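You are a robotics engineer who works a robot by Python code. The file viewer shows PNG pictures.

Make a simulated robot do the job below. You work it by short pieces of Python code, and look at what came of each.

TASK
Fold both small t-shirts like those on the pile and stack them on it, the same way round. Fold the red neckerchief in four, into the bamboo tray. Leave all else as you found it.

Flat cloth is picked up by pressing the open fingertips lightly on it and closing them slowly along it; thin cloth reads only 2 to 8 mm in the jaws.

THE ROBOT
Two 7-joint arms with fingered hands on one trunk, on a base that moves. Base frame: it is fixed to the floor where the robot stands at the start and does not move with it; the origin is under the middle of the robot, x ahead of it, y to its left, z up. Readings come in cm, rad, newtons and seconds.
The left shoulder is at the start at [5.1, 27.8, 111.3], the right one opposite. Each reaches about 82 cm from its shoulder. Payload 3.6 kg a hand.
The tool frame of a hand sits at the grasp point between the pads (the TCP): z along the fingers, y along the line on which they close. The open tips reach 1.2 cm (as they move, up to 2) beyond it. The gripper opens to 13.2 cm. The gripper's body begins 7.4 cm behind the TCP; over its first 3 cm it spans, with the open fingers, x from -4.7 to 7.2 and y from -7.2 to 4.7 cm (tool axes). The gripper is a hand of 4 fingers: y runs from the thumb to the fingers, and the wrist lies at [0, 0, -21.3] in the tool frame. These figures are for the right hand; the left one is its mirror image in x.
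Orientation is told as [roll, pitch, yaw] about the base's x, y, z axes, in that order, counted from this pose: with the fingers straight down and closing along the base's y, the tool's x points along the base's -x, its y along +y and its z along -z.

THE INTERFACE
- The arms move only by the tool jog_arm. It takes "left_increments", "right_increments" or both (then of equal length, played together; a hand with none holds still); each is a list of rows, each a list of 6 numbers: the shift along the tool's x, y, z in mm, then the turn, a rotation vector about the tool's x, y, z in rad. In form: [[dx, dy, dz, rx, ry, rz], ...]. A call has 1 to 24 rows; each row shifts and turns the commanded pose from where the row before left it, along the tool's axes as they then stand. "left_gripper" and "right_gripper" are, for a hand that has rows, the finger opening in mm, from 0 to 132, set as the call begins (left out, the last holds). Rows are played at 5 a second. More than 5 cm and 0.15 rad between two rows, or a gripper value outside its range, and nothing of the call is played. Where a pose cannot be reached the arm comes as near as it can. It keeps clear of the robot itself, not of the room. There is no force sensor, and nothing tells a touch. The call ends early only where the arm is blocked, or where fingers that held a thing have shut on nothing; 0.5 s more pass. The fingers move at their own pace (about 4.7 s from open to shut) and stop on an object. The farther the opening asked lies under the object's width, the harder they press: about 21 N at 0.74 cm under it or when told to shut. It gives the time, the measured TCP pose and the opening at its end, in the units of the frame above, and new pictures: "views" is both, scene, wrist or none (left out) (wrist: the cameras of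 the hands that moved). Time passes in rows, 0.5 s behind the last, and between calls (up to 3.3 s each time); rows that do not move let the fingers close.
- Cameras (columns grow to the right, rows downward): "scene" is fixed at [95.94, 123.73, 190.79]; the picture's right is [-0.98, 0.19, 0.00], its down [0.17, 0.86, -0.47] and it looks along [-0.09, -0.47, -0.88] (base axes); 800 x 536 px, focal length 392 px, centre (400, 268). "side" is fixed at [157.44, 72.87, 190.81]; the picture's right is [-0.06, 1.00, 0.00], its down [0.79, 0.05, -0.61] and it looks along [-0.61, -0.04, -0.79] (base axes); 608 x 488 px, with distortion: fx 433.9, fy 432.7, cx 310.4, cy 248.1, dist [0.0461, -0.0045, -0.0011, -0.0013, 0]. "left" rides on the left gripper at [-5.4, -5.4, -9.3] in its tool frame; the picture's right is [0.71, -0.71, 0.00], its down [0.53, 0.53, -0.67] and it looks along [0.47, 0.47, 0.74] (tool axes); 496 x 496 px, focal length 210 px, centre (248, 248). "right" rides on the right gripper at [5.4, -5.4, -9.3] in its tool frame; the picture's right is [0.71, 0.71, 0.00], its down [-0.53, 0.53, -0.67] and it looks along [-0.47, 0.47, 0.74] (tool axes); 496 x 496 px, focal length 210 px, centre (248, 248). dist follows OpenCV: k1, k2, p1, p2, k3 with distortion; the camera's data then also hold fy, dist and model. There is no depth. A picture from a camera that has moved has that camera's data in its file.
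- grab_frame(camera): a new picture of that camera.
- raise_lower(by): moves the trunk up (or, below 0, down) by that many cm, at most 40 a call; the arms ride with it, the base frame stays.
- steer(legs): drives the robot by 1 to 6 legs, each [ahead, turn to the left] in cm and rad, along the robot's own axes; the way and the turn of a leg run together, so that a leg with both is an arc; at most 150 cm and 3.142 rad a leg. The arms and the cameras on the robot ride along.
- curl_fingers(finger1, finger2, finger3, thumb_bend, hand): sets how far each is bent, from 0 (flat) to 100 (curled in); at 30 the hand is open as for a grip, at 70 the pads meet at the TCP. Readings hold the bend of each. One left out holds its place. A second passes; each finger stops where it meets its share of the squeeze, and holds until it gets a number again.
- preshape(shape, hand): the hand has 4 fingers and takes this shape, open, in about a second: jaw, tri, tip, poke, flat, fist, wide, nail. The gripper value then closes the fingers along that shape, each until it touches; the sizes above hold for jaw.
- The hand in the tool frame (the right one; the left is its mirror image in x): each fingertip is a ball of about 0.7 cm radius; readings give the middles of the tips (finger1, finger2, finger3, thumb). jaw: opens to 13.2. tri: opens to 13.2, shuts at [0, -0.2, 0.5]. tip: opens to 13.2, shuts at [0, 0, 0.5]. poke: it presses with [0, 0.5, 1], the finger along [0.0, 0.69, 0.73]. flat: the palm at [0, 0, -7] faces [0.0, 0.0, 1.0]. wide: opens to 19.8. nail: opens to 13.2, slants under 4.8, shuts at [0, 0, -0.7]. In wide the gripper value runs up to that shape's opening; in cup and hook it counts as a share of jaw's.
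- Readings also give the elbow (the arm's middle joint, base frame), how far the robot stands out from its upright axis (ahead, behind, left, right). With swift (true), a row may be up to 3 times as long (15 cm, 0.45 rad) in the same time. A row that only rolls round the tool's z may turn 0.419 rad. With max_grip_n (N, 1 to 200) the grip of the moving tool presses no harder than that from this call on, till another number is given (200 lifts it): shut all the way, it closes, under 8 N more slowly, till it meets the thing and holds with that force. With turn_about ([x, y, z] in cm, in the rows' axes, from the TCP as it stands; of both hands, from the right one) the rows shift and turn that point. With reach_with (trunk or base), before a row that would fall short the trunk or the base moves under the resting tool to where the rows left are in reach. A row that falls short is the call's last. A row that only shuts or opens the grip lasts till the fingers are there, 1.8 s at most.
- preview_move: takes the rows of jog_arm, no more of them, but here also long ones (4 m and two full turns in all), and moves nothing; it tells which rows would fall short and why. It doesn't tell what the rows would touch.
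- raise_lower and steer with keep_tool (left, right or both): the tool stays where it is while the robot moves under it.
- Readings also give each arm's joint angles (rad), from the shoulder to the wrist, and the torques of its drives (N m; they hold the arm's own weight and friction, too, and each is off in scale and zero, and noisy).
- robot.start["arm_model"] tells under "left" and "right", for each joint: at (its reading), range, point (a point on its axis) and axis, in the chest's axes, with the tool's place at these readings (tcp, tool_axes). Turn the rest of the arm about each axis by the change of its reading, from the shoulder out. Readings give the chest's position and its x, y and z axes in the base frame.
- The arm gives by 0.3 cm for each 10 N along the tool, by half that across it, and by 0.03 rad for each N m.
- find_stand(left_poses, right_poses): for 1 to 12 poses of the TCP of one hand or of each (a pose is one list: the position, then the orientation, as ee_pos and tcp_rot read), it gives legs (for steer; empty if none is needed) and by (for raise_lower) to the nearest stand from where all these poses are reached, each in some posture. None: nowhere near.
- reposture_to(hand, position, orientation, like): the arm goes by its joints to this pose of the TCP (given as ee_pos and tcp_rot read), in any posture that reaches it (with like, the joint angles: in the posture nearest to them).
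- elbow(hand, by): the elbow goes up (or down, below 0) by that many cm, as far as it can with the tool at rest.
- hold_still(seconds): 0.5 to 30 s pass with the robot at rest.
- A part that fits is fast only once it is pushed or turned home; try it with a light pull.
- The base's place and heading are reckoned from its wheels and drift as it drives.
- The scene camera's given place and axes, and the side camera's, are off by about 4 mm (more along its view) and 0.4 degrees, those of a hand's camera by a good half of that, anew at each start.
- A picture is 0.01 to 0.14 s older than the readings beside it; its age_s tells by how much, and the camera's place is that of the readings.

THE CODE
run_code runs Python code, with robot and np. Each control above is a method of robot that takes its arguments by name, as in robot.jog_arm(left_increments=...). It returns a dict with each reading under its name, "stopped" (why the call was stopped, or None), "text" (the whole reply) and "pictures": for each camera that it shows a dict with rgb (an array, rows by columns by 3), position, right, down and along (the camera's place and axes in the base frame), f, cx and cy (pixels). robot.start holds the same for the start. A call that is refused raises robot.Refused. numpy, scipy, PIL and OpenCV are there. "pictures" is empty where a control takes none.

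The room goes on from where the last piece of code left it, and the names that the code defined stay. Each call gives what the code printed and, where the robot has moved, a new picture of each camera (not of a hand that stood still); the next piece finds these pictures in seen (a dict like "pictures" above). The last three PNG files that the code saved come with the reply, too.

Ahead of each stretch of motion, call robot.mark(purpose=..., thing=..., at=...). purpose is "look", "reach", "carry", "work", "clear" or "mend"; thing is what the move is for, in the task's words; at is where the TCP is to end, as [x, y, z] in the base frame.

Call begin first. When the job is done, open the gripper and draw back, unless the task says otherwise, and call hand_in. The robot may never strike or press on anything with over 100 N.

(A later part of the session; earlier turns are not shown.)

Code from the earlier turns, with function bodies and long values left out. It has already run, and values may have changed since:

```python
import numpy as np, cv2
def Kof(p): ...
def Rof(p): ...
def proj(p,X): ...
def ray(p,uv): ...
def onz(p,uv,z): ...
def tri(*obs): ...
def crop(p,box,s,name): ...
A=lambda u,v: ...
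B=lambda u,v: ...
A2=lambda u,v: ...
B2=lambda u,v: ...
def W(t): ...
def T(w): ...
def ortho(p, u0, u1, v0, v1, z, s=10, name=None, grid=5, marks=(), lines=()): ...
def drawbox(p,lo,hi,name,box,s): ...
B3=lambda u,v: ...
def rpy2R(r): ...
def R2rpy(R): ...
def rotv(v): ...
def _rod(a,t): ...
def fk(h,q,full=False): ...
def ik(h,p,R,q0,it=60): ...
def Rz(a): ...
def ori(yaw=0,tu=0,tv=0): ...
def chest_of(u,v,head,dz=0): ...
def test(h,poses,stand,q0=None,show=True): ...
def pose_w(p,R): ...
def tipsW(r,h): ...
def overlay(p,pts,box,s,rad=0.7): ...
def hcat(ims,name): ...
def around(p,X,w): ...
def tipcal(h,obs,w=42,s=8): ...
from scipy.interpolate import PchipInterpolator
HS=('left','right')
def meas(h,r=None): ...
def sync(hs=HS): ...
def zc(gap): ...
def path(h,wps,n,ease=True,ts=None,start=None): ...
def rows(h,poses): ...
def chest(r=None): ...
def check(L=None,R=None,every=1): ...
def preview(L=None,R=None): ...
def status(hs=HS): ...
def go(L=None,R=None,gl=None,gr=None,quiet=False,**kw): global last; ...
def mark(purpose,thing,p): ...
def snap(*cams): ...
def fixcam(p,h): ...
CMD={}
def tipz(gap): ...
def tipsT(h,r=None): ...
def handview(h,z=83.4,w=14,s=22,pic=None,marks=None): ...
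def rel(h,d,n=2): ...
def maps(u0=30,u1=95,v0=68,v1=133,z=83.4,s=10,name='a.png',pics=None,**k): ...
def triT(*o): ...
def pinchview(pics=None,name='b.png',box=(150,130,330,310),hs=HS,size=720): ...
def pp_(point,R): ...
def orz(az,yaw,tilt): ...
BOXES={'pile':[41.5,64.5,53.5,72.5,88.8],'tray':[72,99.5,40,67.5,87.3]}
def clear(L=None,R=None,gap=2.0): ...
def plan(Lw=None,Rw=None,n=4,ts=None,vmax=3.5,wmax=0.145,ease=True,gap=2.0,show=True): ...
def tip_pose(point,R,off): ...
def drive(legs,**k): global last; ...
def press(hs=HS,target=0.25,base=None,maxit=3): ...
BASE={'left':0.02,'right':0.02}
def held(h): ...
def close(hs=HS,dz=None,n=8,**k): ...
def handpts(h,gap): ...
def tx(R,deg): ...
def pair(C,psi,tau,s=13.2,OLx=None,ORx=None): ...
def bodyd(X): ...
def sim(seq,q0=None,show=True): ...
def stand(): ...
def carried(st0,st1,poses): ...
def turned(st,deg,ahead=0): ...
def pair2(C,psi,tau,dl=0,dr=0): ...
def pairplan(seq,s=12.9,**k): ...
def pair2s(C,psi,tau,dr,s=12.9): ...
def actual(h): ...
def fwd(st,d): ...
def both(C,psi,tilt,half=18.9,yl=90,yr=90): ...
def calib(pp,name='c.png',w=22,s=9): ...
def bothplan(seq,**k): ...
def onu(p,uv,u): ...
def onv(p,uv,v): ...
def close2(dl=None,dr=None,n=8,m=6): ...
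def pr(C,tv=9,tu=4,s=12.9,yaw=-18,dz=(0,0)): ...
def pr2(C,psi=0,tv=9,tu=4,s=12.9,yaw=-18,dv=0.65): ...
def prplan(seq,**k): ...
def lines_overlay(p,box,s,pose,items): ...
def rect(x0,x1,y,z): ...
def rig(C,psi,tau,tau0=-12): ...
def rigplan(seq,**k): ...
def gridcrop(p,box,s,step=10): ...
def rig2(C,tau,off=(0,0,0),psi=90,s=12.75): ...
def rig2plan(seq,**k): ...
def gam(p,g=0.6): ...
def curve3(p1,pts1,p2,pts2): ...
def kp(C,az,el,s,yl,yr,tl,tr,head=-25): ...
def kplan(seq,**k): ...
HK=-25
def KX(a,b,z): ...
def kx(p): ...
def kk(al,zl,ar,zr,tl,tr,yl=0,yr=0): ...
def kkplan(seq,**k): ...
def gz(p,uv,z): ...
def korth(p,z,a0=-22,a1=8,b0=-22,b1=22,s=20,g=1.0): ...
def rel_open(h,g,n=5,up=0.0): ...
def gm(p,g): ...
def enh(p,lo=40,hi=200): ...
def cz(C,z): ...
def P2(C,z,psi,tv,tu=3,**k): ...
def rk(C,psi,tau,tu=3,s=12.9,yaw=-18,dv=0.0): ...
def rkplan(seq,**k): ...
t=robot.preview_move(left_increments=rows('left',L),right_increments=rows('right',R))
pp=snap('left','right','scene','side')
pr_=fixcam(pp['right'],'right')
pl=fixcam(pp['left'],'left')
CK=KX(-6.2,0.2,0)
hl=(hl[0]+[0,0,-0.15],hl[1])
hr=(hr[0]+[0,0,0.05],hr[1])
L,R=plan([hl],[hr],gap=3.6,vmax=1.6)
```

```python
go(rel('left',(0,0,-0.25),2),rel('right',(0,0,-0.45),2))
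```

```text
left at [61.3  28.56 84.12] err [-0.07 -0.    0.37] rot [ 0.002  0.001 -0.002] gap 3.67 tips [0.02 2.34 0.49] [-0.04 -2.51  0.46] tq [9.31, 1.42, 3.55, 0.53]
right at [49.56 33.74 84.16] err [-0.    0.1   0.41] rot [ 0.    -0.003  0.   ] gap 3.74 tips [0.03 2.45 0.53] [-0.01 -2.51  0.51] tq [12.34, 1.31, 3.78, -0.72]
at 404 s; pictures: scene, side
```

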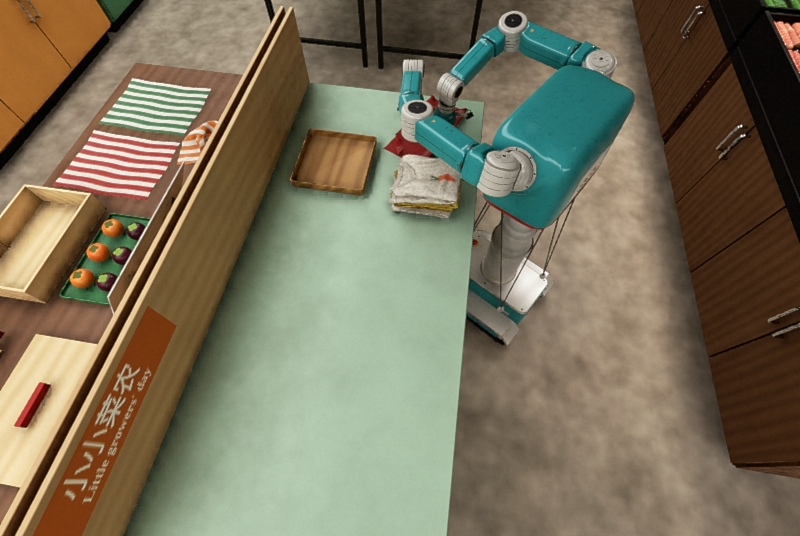

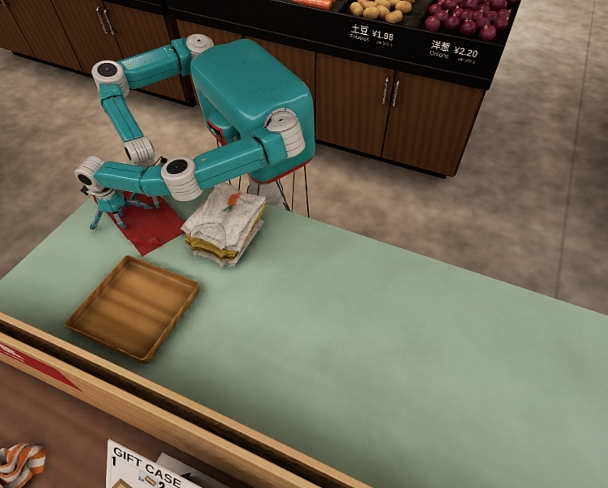

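```python
mark('work','red neckerchief',CMD['left'][0])
close()
pp=snap('left','right','scene','side'); pk14=pp
pr_=fixcam(pp['right'],'right'); pl=fixcam(pp['left'],'left')
hcat([gridcrop(gm(pp['left'],.7),(130,100,400,350),3,20),gridcrop(gm(pp['right'],.55),(100,100,370,350),3,20)],'g.png')
hcat([korth(pp['side'],83.3),korth(pp['scene'],83.3)],'g2.png')
```

```text
left at [61.15 28.52 84.12] err [-0.22 -0.04  0.4 ] rot [-0.005  0.005 -0.005] gap 0.22 tips [0.01 0.83 0.4 ] [-0.04 -0.44  0.5 ] tq [9.17, 2.98, 2.96, -0.13]
right at [49.65 33.72 84.19] err [0.09 0.08 0.47] rot [ 0.002 -0.004  0.   ] gap 0.0 tips [0.01 0.76 0.58] [ 0.06 -0.51  0.52] tq [10.54, 1.95, 3.44, -1.45]
tips apart {'left': (np.float64(1.27), np.float64(-0.1)), 'right': (np.float64(1.27), np.float64(0.06))}
at 408 s; pictures: scene, right, left, side, g.png, g2.png
```

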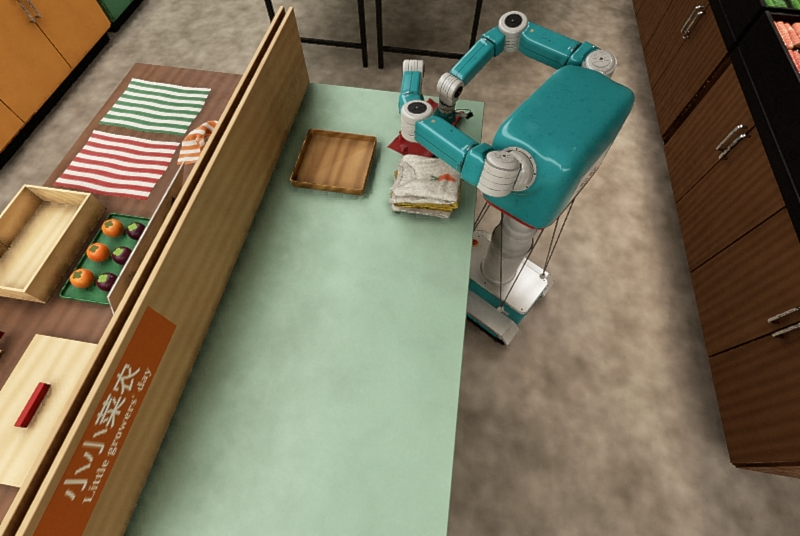

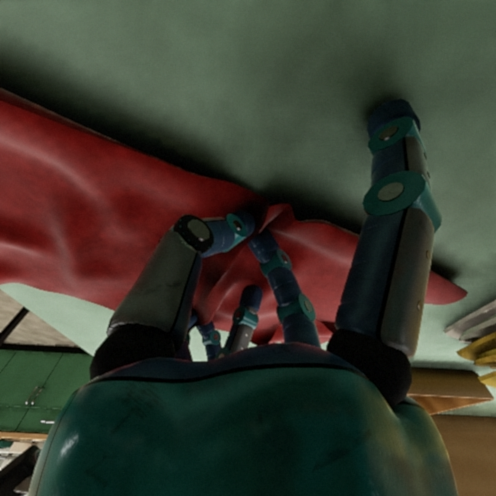

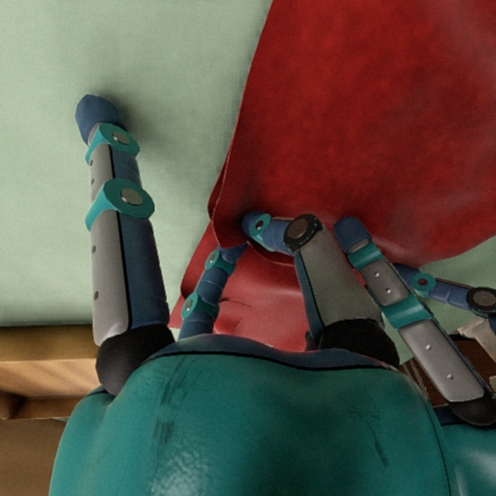

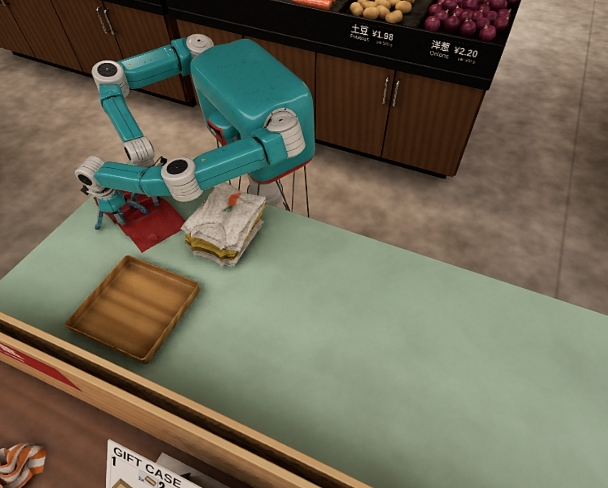

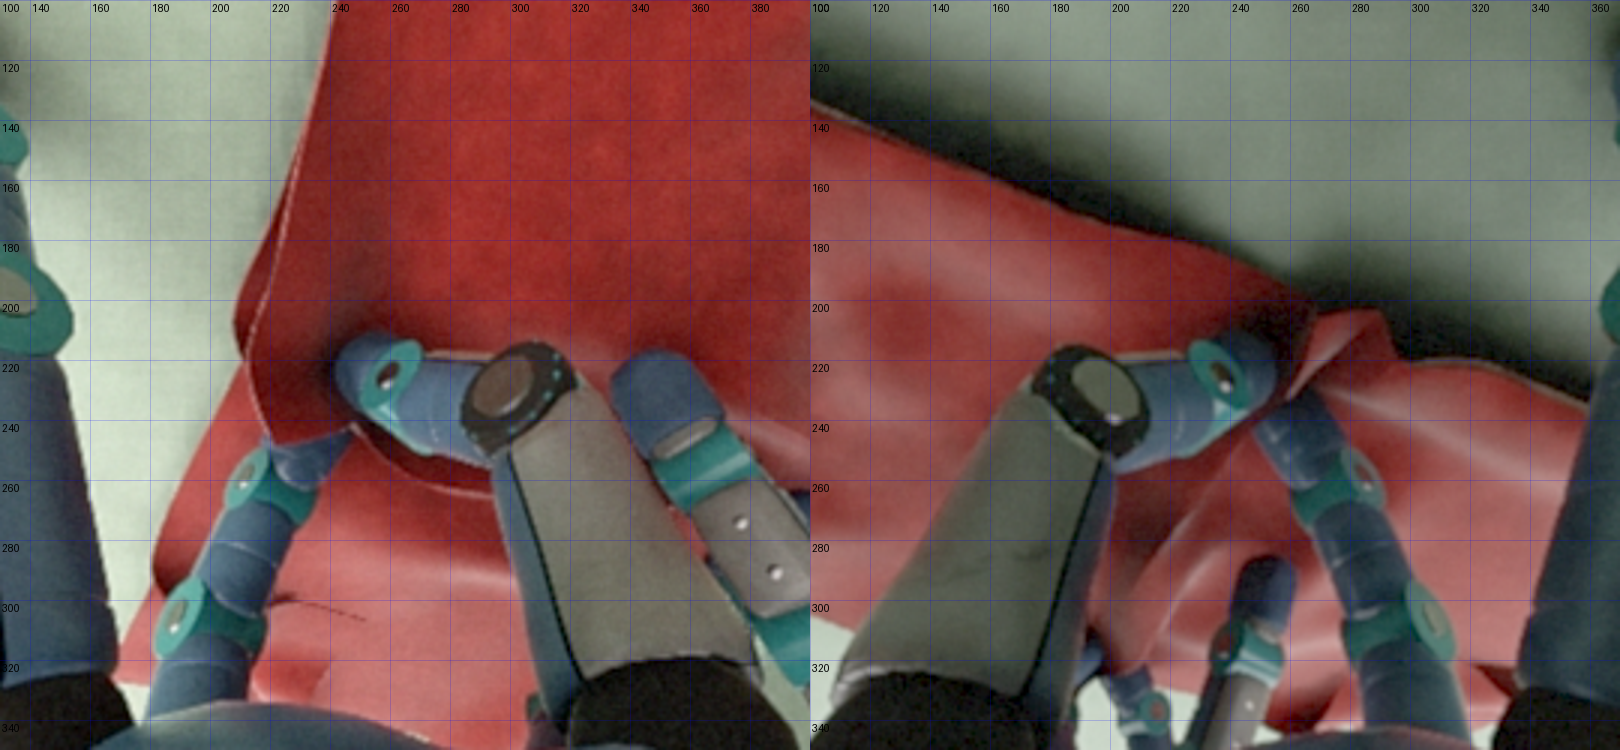

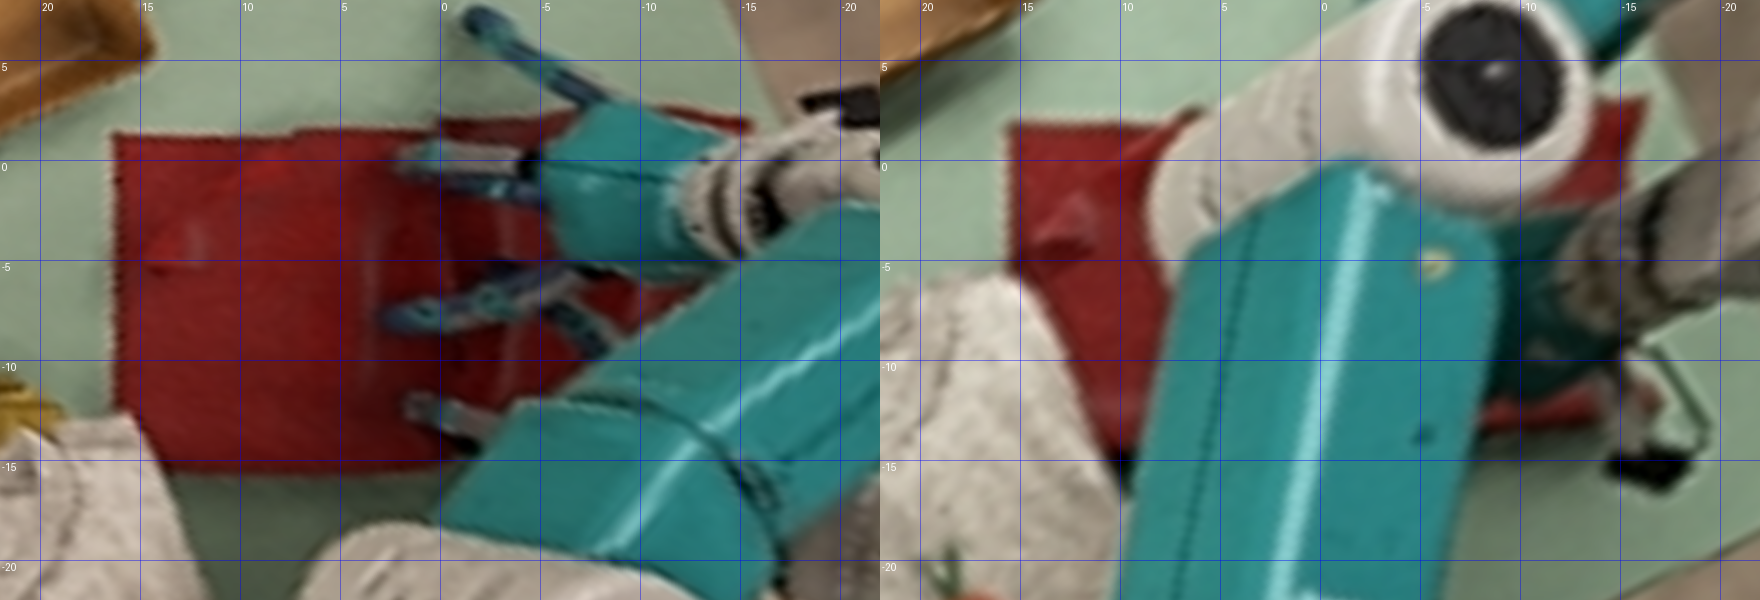

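```python
L,R=rkplan([(cz(CK,103.5),HK,0,3,12.8,-18,-0.4)],gap=0,vmax=2.2)
mark('work','red neckerchief',L[-1][0])
go(L,R)
pp=snap('left','right','scene','side'); pk15=pp
pr_=fixcam(pp['right'],'right'); pl=fixcam(pp['left'],'left')
print(held('left'),held('right'))
hcat([gridcrop(gm(pp['side'],.8),(50,130,190,265),6,10),gridcrop(gm(pp['scene'],.8),(370,50,490,170),6,10)],'g2.png')
```

```text
rows 12
left ik err max 0.02 qmin [ 1.56  0.23 -1.36  0.75 -1.54  1.49 -0.9 ] qmax [ 1.86  0.29 -1.23  0.9  -1.4   1.79 -0.83] step 2.1 cm 0.000 rad
right ik err max 0.02 qmin [ 1.63  0.41 -1.52  1.56  1.55 -1.61  0.09] qmax [ 1.91  0.52 -1.29  1.65  1.86 -1.33  0.17] step 2.1 cm 0.000 rad
left tips>table 0.77  rest>table 0.51 (row 0 pt 7) pile 17.7 tray 11.0
right tips>table 0.52  rest>table 0.26 (row 0 pt 6) pile 12.6 tray 19.4
hands apart 1.3 (np.int64(0), np.int64(4), np.int64(2))
left at [ 61.26  28.58 104.14] err [-0.11  0.02  0.09] rot [-0.     0.005 -0.003] gap 0.18 tips [0.01 0.83 0.4 ] [-0.04 -0.44  0.5 ] tq [11.44, 4.11, 4.02, -0.18]
right at [ 49.57  33.73 104.13] err [0.01 0.09 0.08] rot [ 0.002 -0.002  0.004] gap 0.0 tips [0.01 0.76 0.58] [ 0.06 -0.51  0.52] tq [13.22, 3.73, 5.79, -1.76]
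(np.float64(1.27), np.float64(-0.1)) (np.float64(1.27), np.float64(0.06))
at 413 s; pictures: scene, right, left, side, g2.png
```

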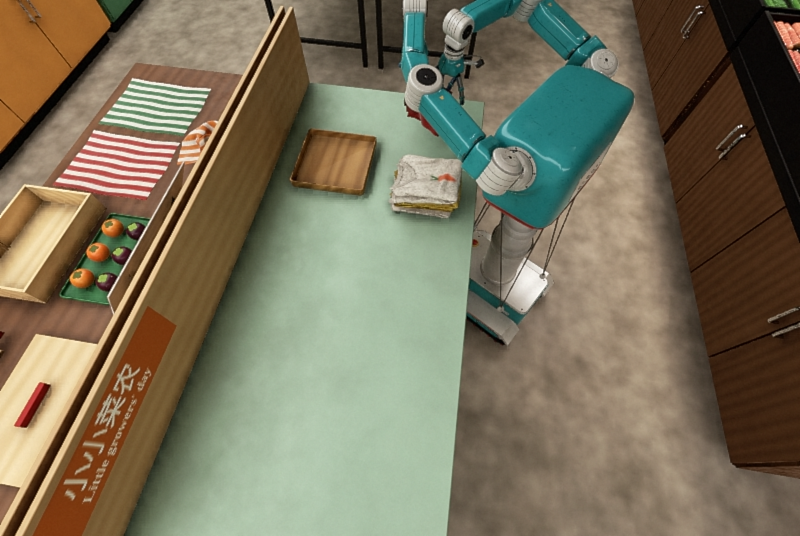

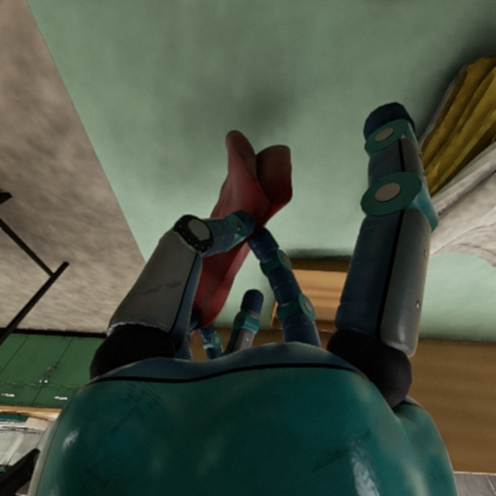

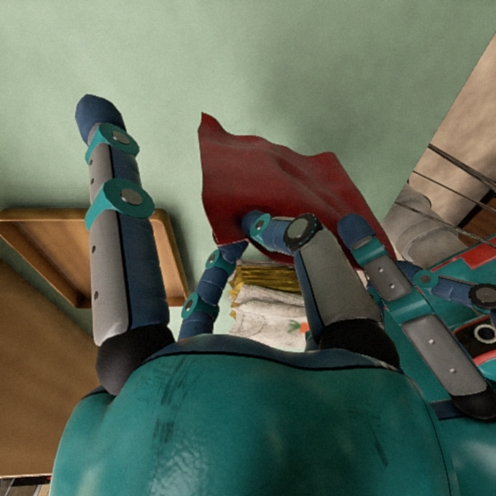

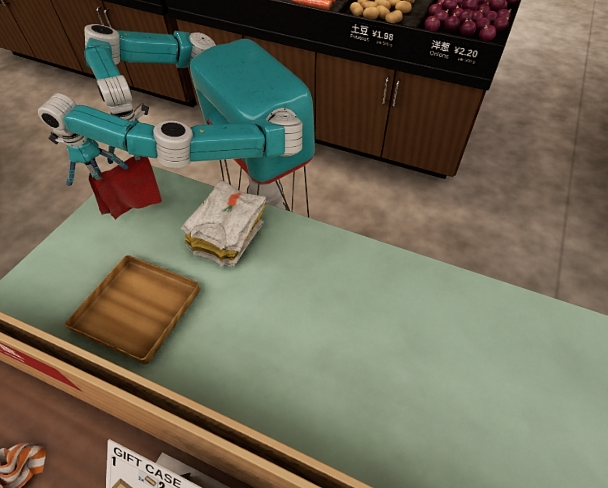

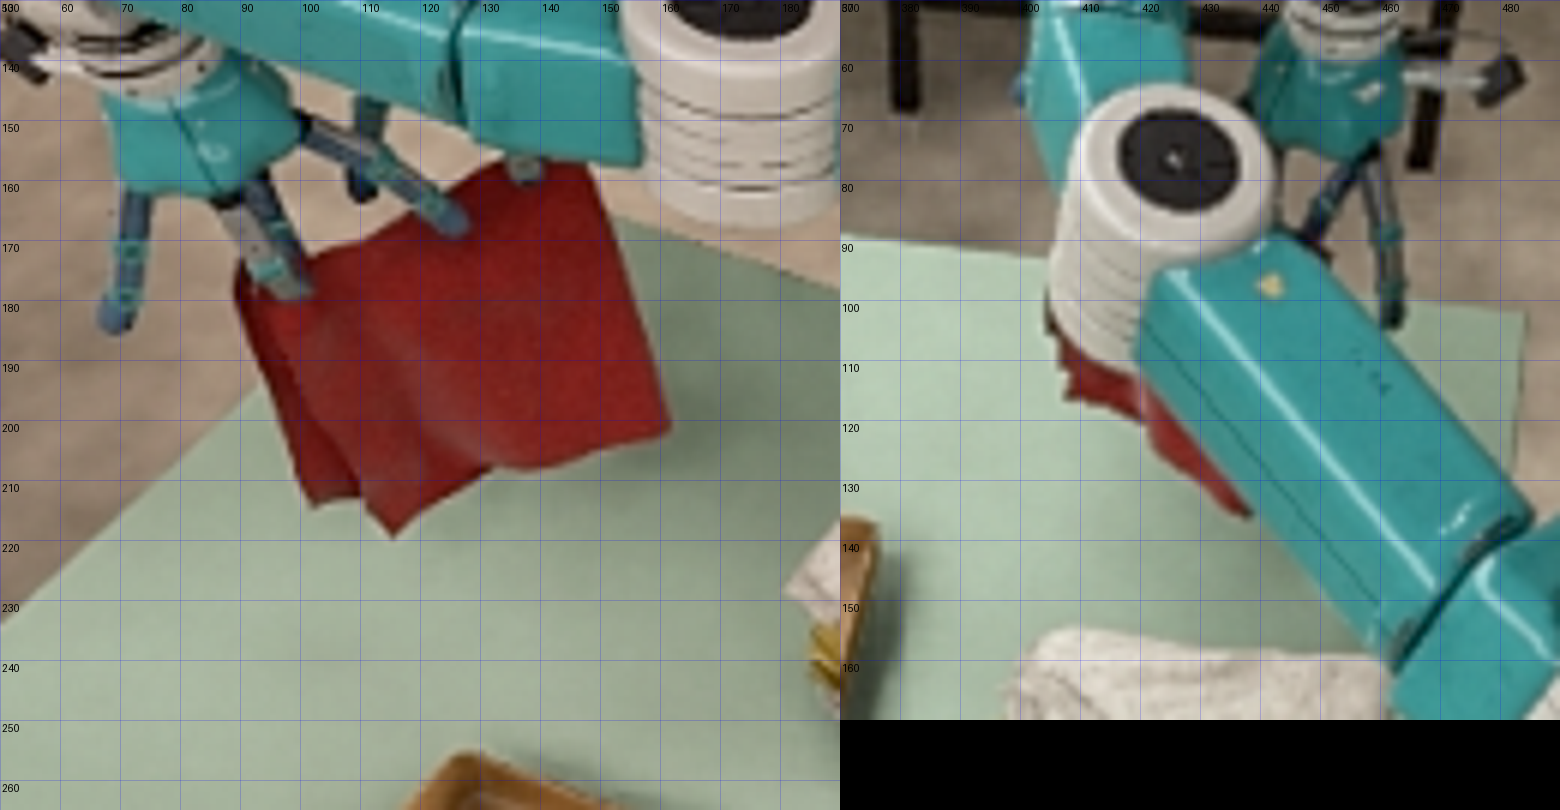

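```python
hcat([gridcrop(gm(pp['left'],.6),(170,90,420,340),3.6,20),gridcrop(gm(pp['right'],.5),(150,100,330,340),3.8,20)],'g.png')
```

```text
(*o)
at 413 s; pictures: g.png
```

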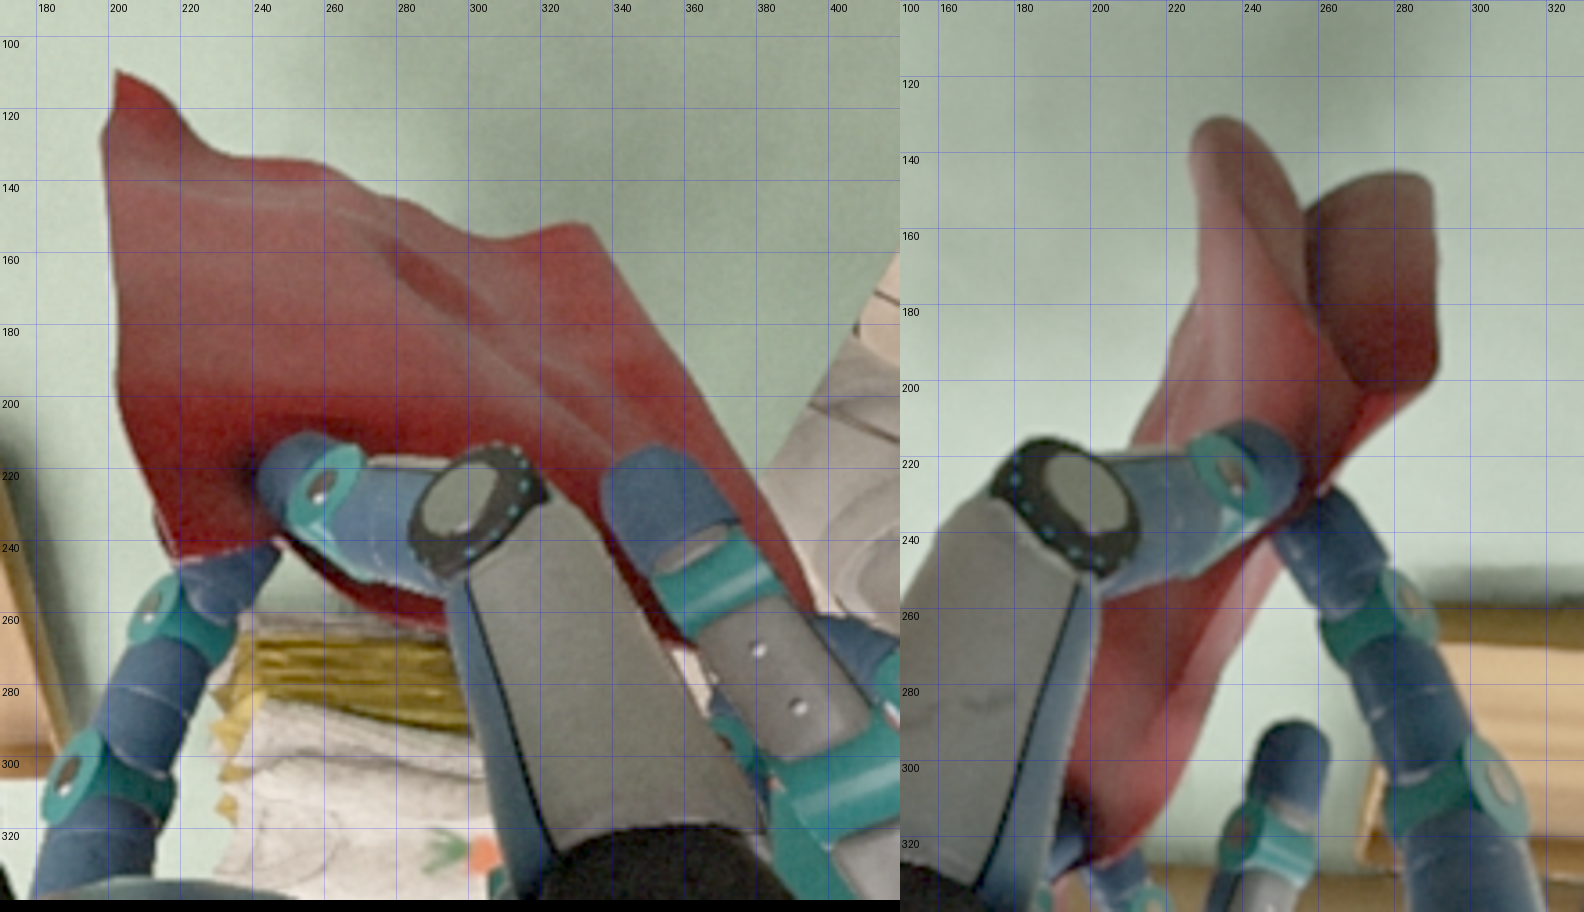

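```python
sd_,sc_=pp['side'],pp['scene']
for nm,o in (('B far thumb',((pl,(202,110)),(sd_,(102,214.5)))),('A far finger',((sd_,(115.5,219.5)),(sc_,(407.5,116)))),
             ('near finger',((sd_,(161.5,202)),(pr_,(286,147)))),('near finger',((sc_,(437.5,136)),(pr_,(286,147)))),('near thumb',((pl,(333,152)),(pr_,(235,131))))):
    X,r_=triT(*o); print(nm,X,kx(X),r_)
for h in HS: print(h,kx(CMD[h][0]+CMD[h][1]@actual(h)))
hcat([ortho(pl,66,106,34,72,87.3,14),ortho(pp['side'],66,106,34,72,87.3,14),ortho(pp['scene'],66,106,34,72,87.3,14)],'o.png')
```

```text
B far thumb [64.76 25.73 88.32] [ 4.5 -0.7 88.3] [0.59, 0.59]
A far finger [63.48 29.81 87.48] [ 1.6  2.4 87.5] [0.48, 0.48]
near finger [50.55 37.73 85.85] [-13.5   4.1  85.8] [0.1, 0.1]
near finger [50.58 37.53 87.02] [-13.3   4.   87. ] [0.47, 0.47]
near thumb [49.13 31.   84.37] [-11.9  -2.6  84.4] [0.48, 0.48]
left [  0.3   0.6 103.6]
right [-1.260e+01  1.000e-01  1.035e+02]
at 413 s; pictures: o.png
```

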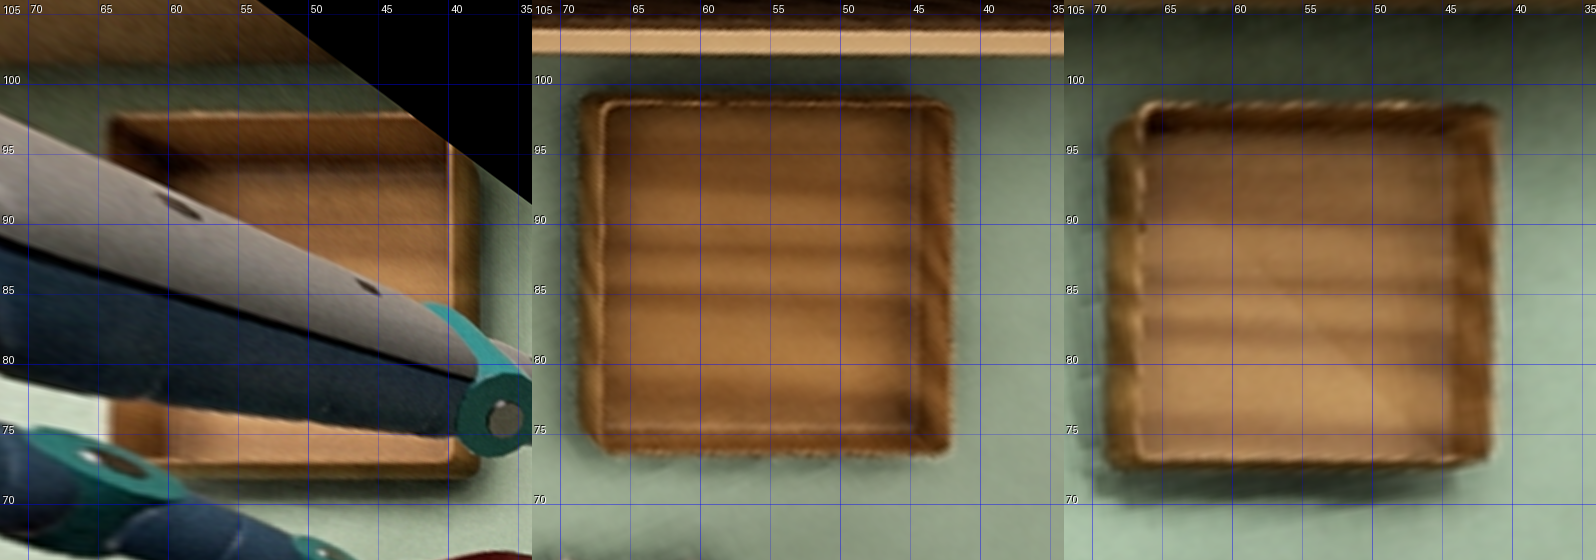

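```python
BOXES['tray']=[73,99.4,40.5,66.6,86.6]
s0=stand()
def RK(u,v,z,psi,tau): return rk((u,v,z),psi,tau,3,12.8,-18,-0.4)
for ah in (0,1.3):
    s1=turned(s0,31.3,ah); print(np.round(s1,1))
    Bp=RK(66,24.5,108,58.7,45); Bc=carried(s0,s1,Bp)
    seq=[(s0,CMD['left'],CMD['right']),(s0,*RK(59,29.5,106.5,15,12)),(s0,*Bp),(s1,*Bc),
     (s1,*RK(85,53.5,107,90,65)),(s1,*RK(93,53.5,103,90,75)),(s1,*RK(93,53.5,100,90,70)),(s1,*RK(86,53.5,93,90,48)),(s1,*RK(78.5,53.5,86.8,90,25))]
    q=sim(seq)
```

```text
[13.3 52.6 -0.   0.3]
[ 14.  55. -31.   0.] l e0.0 body16.6 [ 1.8  0.6 -1.2  1.1 -1.4  1.6 -0.1] | r e0.0 body14.3 [ 2.   0.5 -1.3  1.4  1.7 -1.7 -0.8] arms 2.4
[ 14.  55. -31.   0.] l e0.0 body19.6 [ 1.8  0.7 -1.3  1.6 -2.   1.3  1. ] | r e0.0 body17.2 [ 1.9  0.7 -1.4  1.6  1.2 -1.3 -1.4] arms 3.1
[13. 53. -0.  0.] l e0.0 body19.0 [ 1.8  0.7 -1.3  1.6 -2.   1.3  1. ] | r e0.0 body18.4 [ 1.9  0.7 -1.4  1.6  1.2 -1.3 -1.4] arms 3.5
[13. 53. -0.  0.] l e0.0 body19.9 [ 1.7  0.6 -1.4  1.3 -2.4  1.   1.1] | r e0.0 body19.0 [ 1.8  0.6 -1.5  1.3  0.7 -1.  -1.3] arms 4.0
[13. 53. -0.  0.] l e0.0 body18.9 [ 1.6  0.4 -1.5  0.9 -2.7  0.7  1.2] | r e0.0 body18.1 [ 1.7  0.3 -1.6  0.8  0.4 -0.7 -1.3] arms 4.0
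[13. 53. -0.  0.] l e0.0 body18.7 [ 1.6  0.3 -1.5  0.8 -2.6  0.7  1.1] | r e0.0 body17.9 [ 1.7  0.3 -1.6  0.7  0.6 -0.7 -1.4] arms 4.0
[13. 53. -0.  0.] l e0.0 body18.9 [ 1.6  0.4 -1.4  1.  -2.2  0.9  0.9] | r e0.0 body18.2 [ 1.6  0.4 -1.5  1.   1.  -0.9 -1.6] arms 4.0
[13. 53. -0.  0.] l e0.0 body19.8 [ 1.5  0.4 -1.4  1.1 -1.9  1.2  0.7] | r e0.0 body19.1 [ 1.6  0.4 -1.5  1.   1.3 -1.1 -1.8] arms 4.0
[14.6 52.6 -0.   0.3]
[ 14.  55. -31.   0.] l e0.0 body16.6 [ 1.8  0.6 -1.2  1.1 -1.4  1.6 -0.1] | r e0.0 body14.3 [ 2.   0.5 -1.3  1.4  1.7 -1.7 -0.8] arms 2.4
[ 14.  55. -31.   0.] l e0.0 body19.6 [ 1.8  0.7 -1.3  1.6 -2.   1.3  1. ] | r e0.0 body17.2 [ 1.9  0.7 -1.4  1.6  1.2 -1.3 -1.4] arms 3.1
[15. 53. -0.  0.] l e0.0 body19.0 [ 1.8  0.7 -1.3  1.6 -2.   1.3  1. ] | r e0.0 body18.4 [ 1.9  0.7 -1.4  1.6  1.2 -1.3 -1.4] arms 3.5
[15. 53. -0.  0.] l e0.0 body19.8 [ 1.7  0.6 -1.4  1.4 -2.5  1.1  1.1] | r e0.0 body19.0 [ 1.8  0.6 -1.5  1.4  0.7 -1.  -1.3] arms 4.0
[15. 53. -0.  0.] l e0.0 body19.4 [ 1.6  0.4 -1.5  1.  -2.7  0.8  1.2] | r e0.0 body18.6 [ 1.7  0.4 -1.6  0.9  0.4 -0.8 -1.2] arms 4.0
[15. 53. -0.  0.] l e0.0 body19.2 [ 1.6  0.4 -1.5  0.9 -2.6  0.8  1.1] | r e0.0 body18.4 [ 1.7  0.3 -1.6  0.9  0.5 -0.7 -1.3] arms 4.0
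[15. 53. -0.  0.] l e0.0 body19.4 [ 1.6  0.5 -1.5  1.1 -2.2  1.   0.9] | r e0.0 body18.7 [ 1.6  0.4 -1.6  1.1  0.9 -0.9 -1.5] arms 4.0
[15. 53. -0.  0.] l e0.0 body20.2 [ 1.5  0.5 -1.4  1.1 -1.9  1.2  0.7] | r e0.0 body19.4 [ 1.6  0.4 -1.5  1.1  1.3 -1.1 -1.7] arms 4.0
at 413 s; pictures: none, as the robot has not moved
```

```python
P_=[RK(59,29.5,106.5,15,14),RK(66.5,24,107.5,58.7,48)]
# dense waypoints keep the pair rigid
def rkpath(keys,n,ease=True):
    K=np.array(keys,float); d=np.sqrt((np.diff(K[:,:3],axis=0)**2).sum(1)+(0.3*np.diff(K[:,3]))**2+(0.3*np.diff(K[:,4]))**2); ts=np.r_[0,np.cumsum(d)]/d.sum()
    f=PchipInterpolator(ts,K); s=np.arange(1,n+1)/n
    if ease: s=0.5*s+0.5*(3*s*s-2*s**3)
    P_=[RK(*f(x)) for x in s]; L,R=[p[0] for p in P_],[p[1] for p in P_]
    check(L,R); clear(L,R,0); return L,R
K0=(CK[0],CK[1],103.5,HK,0)
L,R=rkpath([K0,(59,29.5,106.3,15,15),(66.5,24,107.5,58.7,48)],20)
t=robot.preview_move(left_increments=rows('left',L),right_increments=rows('right',R)); print(t['text'][:100])
if t['text'].startswith('every row'):
    mark('carry','red neckerchief',L[-1][0])
    go(L,R); print(held('left'),held('right'))
    pp=snap('left','right','scene','side'); pk16=pp
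```

```text
left ik err max 0.01 qmin [ 1.76  0.31 -1.33  0.78 -2.09  1.3  -0.84] qmax [ 1.86  0.77 -1.17  1.64 -1.37  1.78  1.06] step 0.7 cm 0.104 rad
right ik err max 0.01 qmin [ 1.89  0.52 -1.46  1.47  1.08 -1.72 -1.38] qmax [ 1.97  0.7  -1.29  1.62  1.86 -1.25  0.03] step 1.4 cm 0.104 rad
left tips>table 20.28  rest>table 20.07 (row 0 pt 7) pile 20.6 tray 21.4
right tips>table 20.04  rest>table 19.76 (row 0 pt 6) pile 16.2 tray 26.9
hands apart 1.3 (np.int64(3), np.int64(3), np.int64(5))
every row is in reach
left fingertips at the last pose, as now bent (base frame): [[81.8, 8.5, 108.8
left at [ 69.26  29.69 107.84] err [-0.13 -0.08  0.11] rot [-0.001  0.004 -0.005] gap 0.22 tips [0.01 0.83 0.4 ] [-0.04 -0.44  0.5 ] tq [10.3, 4.41, 5.58, -1.6]
right at [ 62.93  18.98 108.02] err [0.   0.32 0.01] rot [0.002 0.001 0.001] gap 0.0 tips [0.01 0.76 0.58] [ 0.06 -0.51  0.52] tq [14.19, 6.47, 4.78, -3.82]
(np.float64(1.27), np.float64(-0.1)) (np.float64(1.27), np.float64(0.06))
at 422 s; pictures: scene, right, left, side
```

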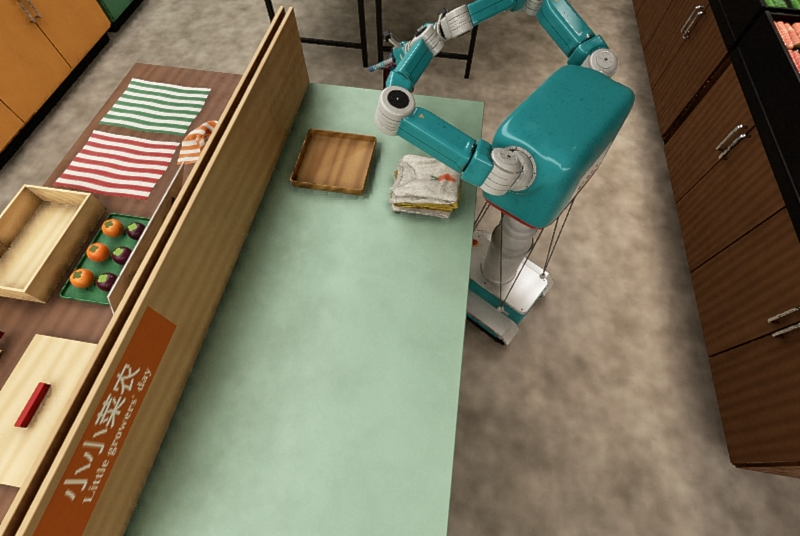

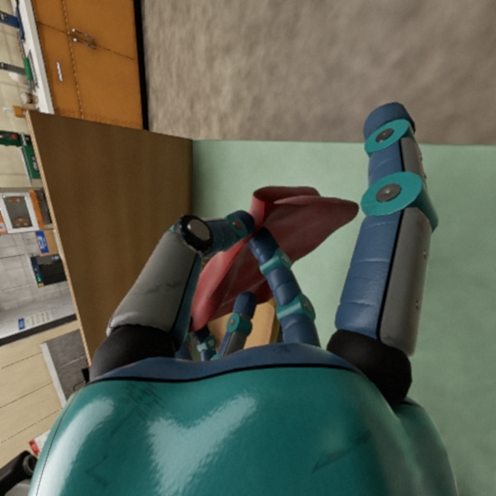

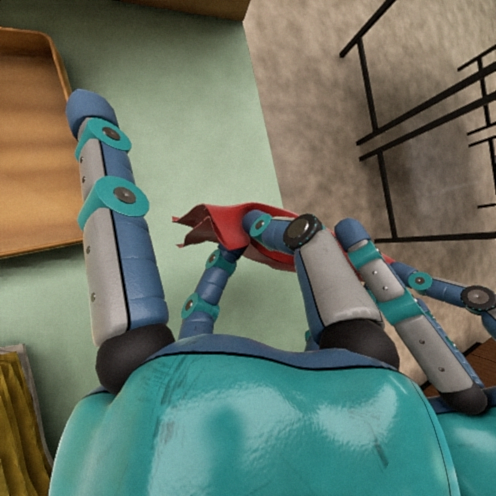

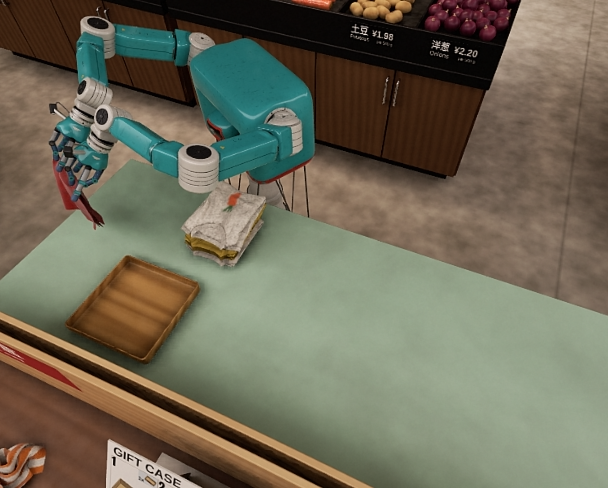

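```python
mark('carry','red neckerchief',(74.3,60,108))
drive([[0,float(np.radians(31.3))]])
print(held('left'),held('right'))
pp=snap('left','right','scene','side'); pk17=pp
pr_=fixcam(pp['right'],'right'); pl=fixcam(pp['left'],'left')
calib(pp,'c.png',w=30,s=6.5)
hcat([ortho(pl,66,106,34,72,86.4,14),ortho(pr_,66,106,34,72,86.4,14),ortho(pp['side'],66,106,34,72,86.4,14)],'o.png')
print(np.round(stand(),1))
```

```text
base [12.6 53.1] head 0.3 None chest z 110.01
left [ 74.24  59.65 107.84]
right [ 74.89  47.51 108.05]
(np.float64(1.27), np.float64(-0.1)) (np.float64(1.27), np.float64(0.06))
[13.8 52.5  0.3  0.4]
at 426 s; pictures: scene, right, left, side, c.png, o.png
```

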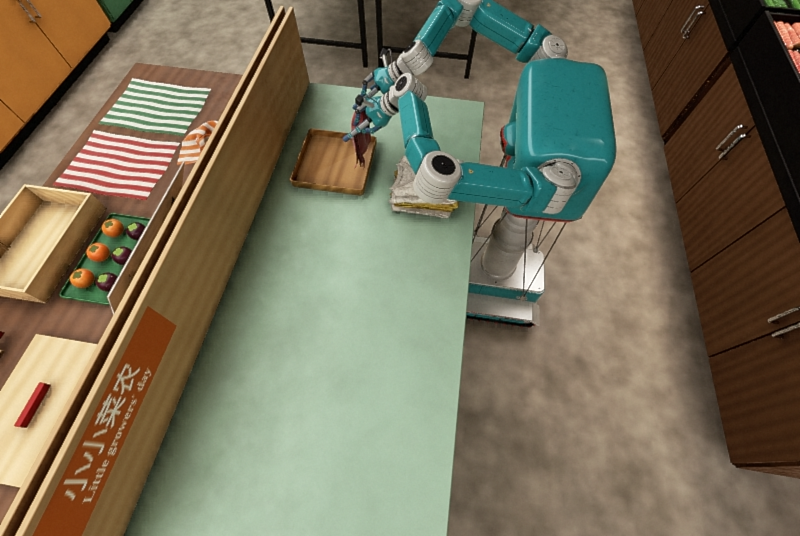

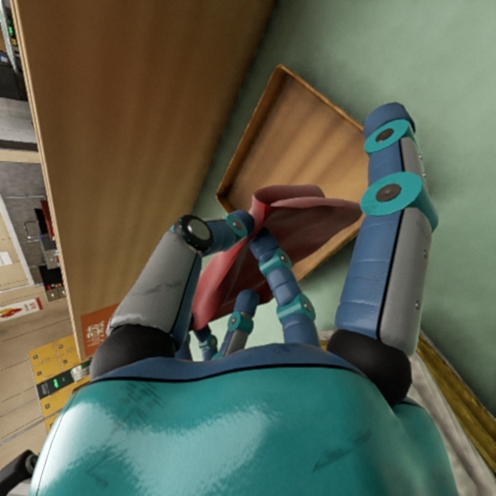

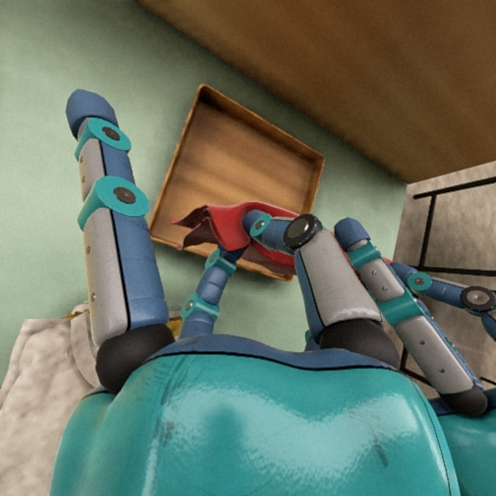

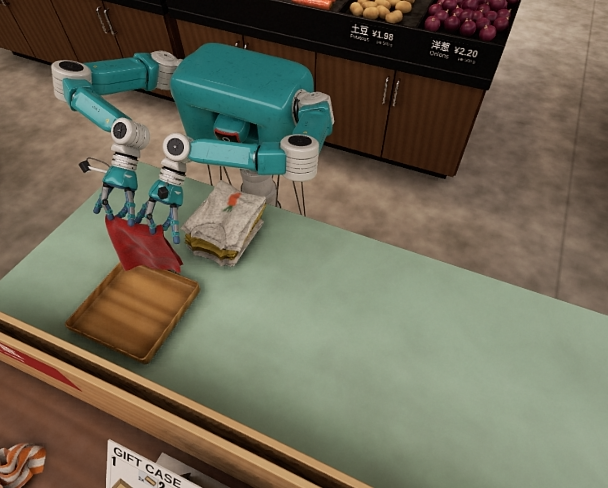

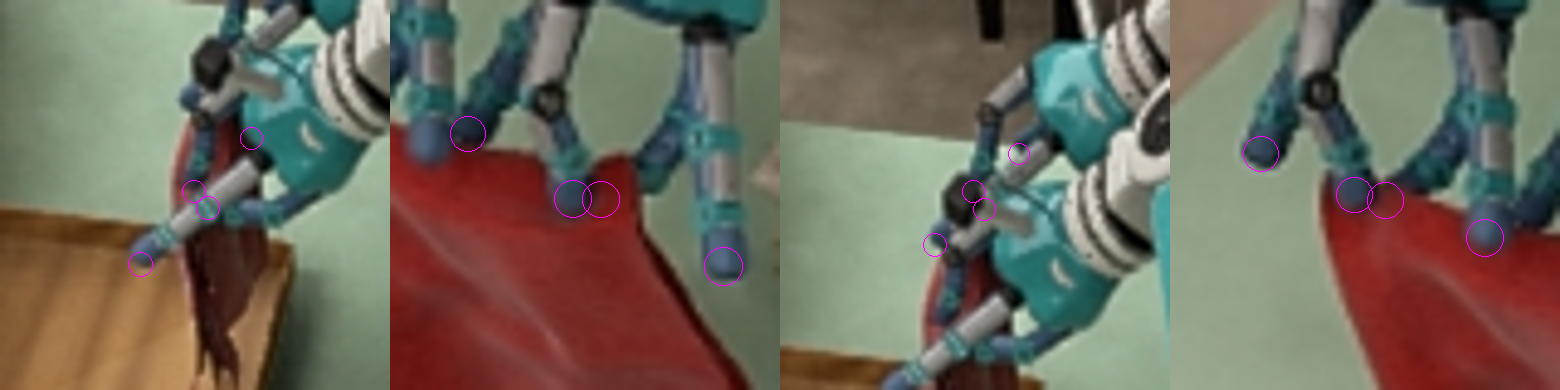

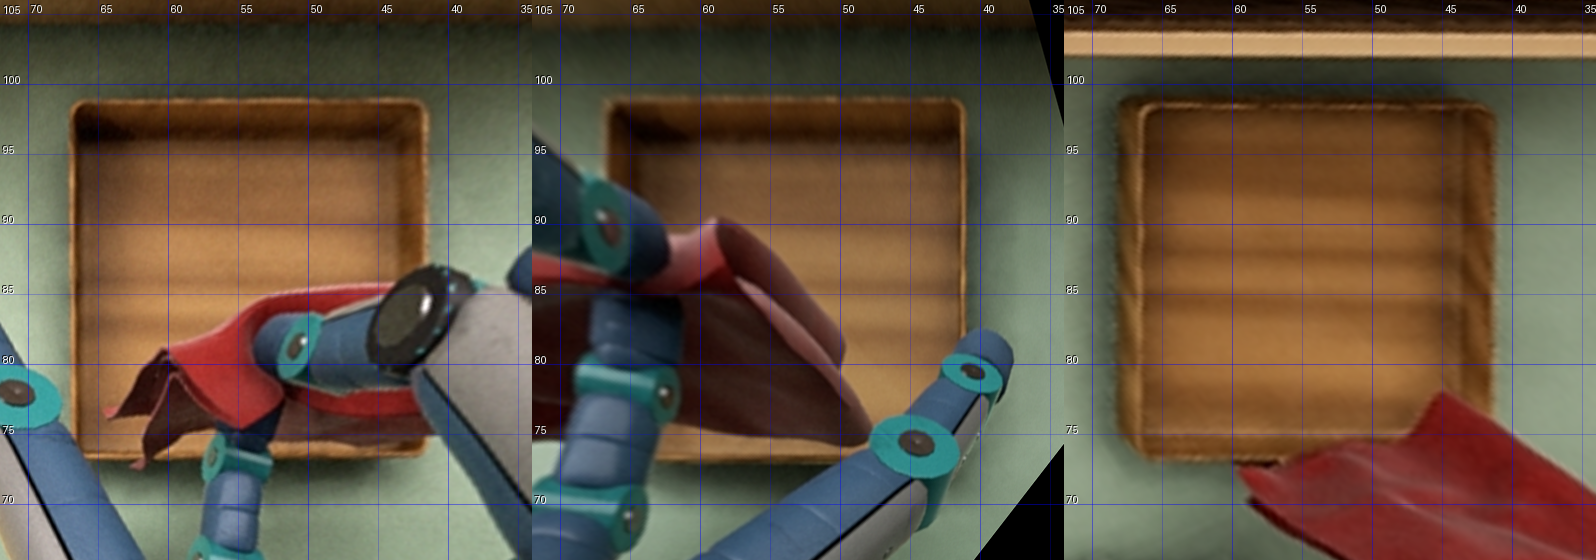

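```python
BOXES['tray']=[73,99.3,41.1,67.1,86.6]
PLc=CMD['left'][0]+0.55*CMD['left'][1][:,2]; PRc=CMD['right'][0]+0.55*CMD['right'][1][:,2]
Cc=(PLc+PRc)/2; print(Cc.round(2),(PLc-PRc).round(2))
K1=(Cc[0],Cc[1],Cc[2],90.3,48)
L,R=rkpath([K1,(84,54.1,106.3,90,61),(91.5,54.2,102.5,90,72)],13)
t=robot.preview_move(left_increments=rows('left',L),right_increments=rows('right',R)); print(t['text'][:100])
if t['text'].startswith('every row'):
    mark('carry','red neckerchief',L[-1][0])
    go(L,R); print(held('left'),held('right'))
    pp=snap('left','right','scene','side'); pk18=pp
    pr_=fixcam(pp['right'],'right'); pl=fixcam(pp['left'],'left')
    hcat([gridcrop(gm(pp['side'],.8),(50,220,210,370),5.5,10),gridcrop(gm(pp['scene'],.8),(275,95,390,205),7.5,10)],'g2.png')
    hcat([gridcrop(gm(pp['left'],.6),(60,130,360,380),3,20),gridcrop(gm(pp['right'],.6),(170,130,460,380),3,20)],'g.png')
```

```text
[ 74.97  53.58 107.58] [-0.66 12.07 -0.22]
left ik err max 0.00 qmin [ 1.6   0.46 -1.44  1.03 -2.7   0.82  1.03] qmax [ 1.77  0.72 -1.32  1.63 -2.12  1.31  1.14] step 1.6 cm 0.040 rad
right ik err max 0.01 qmin [ 1.68  0.38 -1.58  0.96  0.46 -1.25 -1.38] qmax [ 1.87  0.68 -1.45  1.6   1.04 -0.82 -1.24] step 1.6 cm 0.040 rad
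left tips>table 18.27  rest>table 16.27 (row 12 pt 2) pile 10.0 tray 12.5
right tips>table 18.40  rest>table 16.31 (row 12 pt 2) pile 11.2 tray 12.8
hands apart 1.3 (np.int64(2), np.int64(3), np.int64(5))
every row is in reach
left fingertips at the last pose, as now bent (base frame): [[109.3, 33.8, 104
left at [ 90.92  60.34 102.47] err [-0.   -0.29 -0.02] rot [-0.002 -0.001 -0.004] gap 0.22 tips [0.01 0.83 0.4 ] [-0.04 -0.44  0.5 ] tq [11.76, 6.26, 5.11, -1.56]
right at [ 90.99  48.05 102.8 ] err [-0.04  0.28 -0.05] rot [0.001 0.002 0.008] gap 0.0 tips [0.01 0.76 0.58] [ 0.06 -0.51  0.52] tq [16.02, 8.46, 3.48, -4.13]
(np.float64(1.27), np.float64(-0.1)) (np.float64(1.27), np.float64(0.06))
at 430 s; pictures: scene, right, left, side, g2.png, g.png
```

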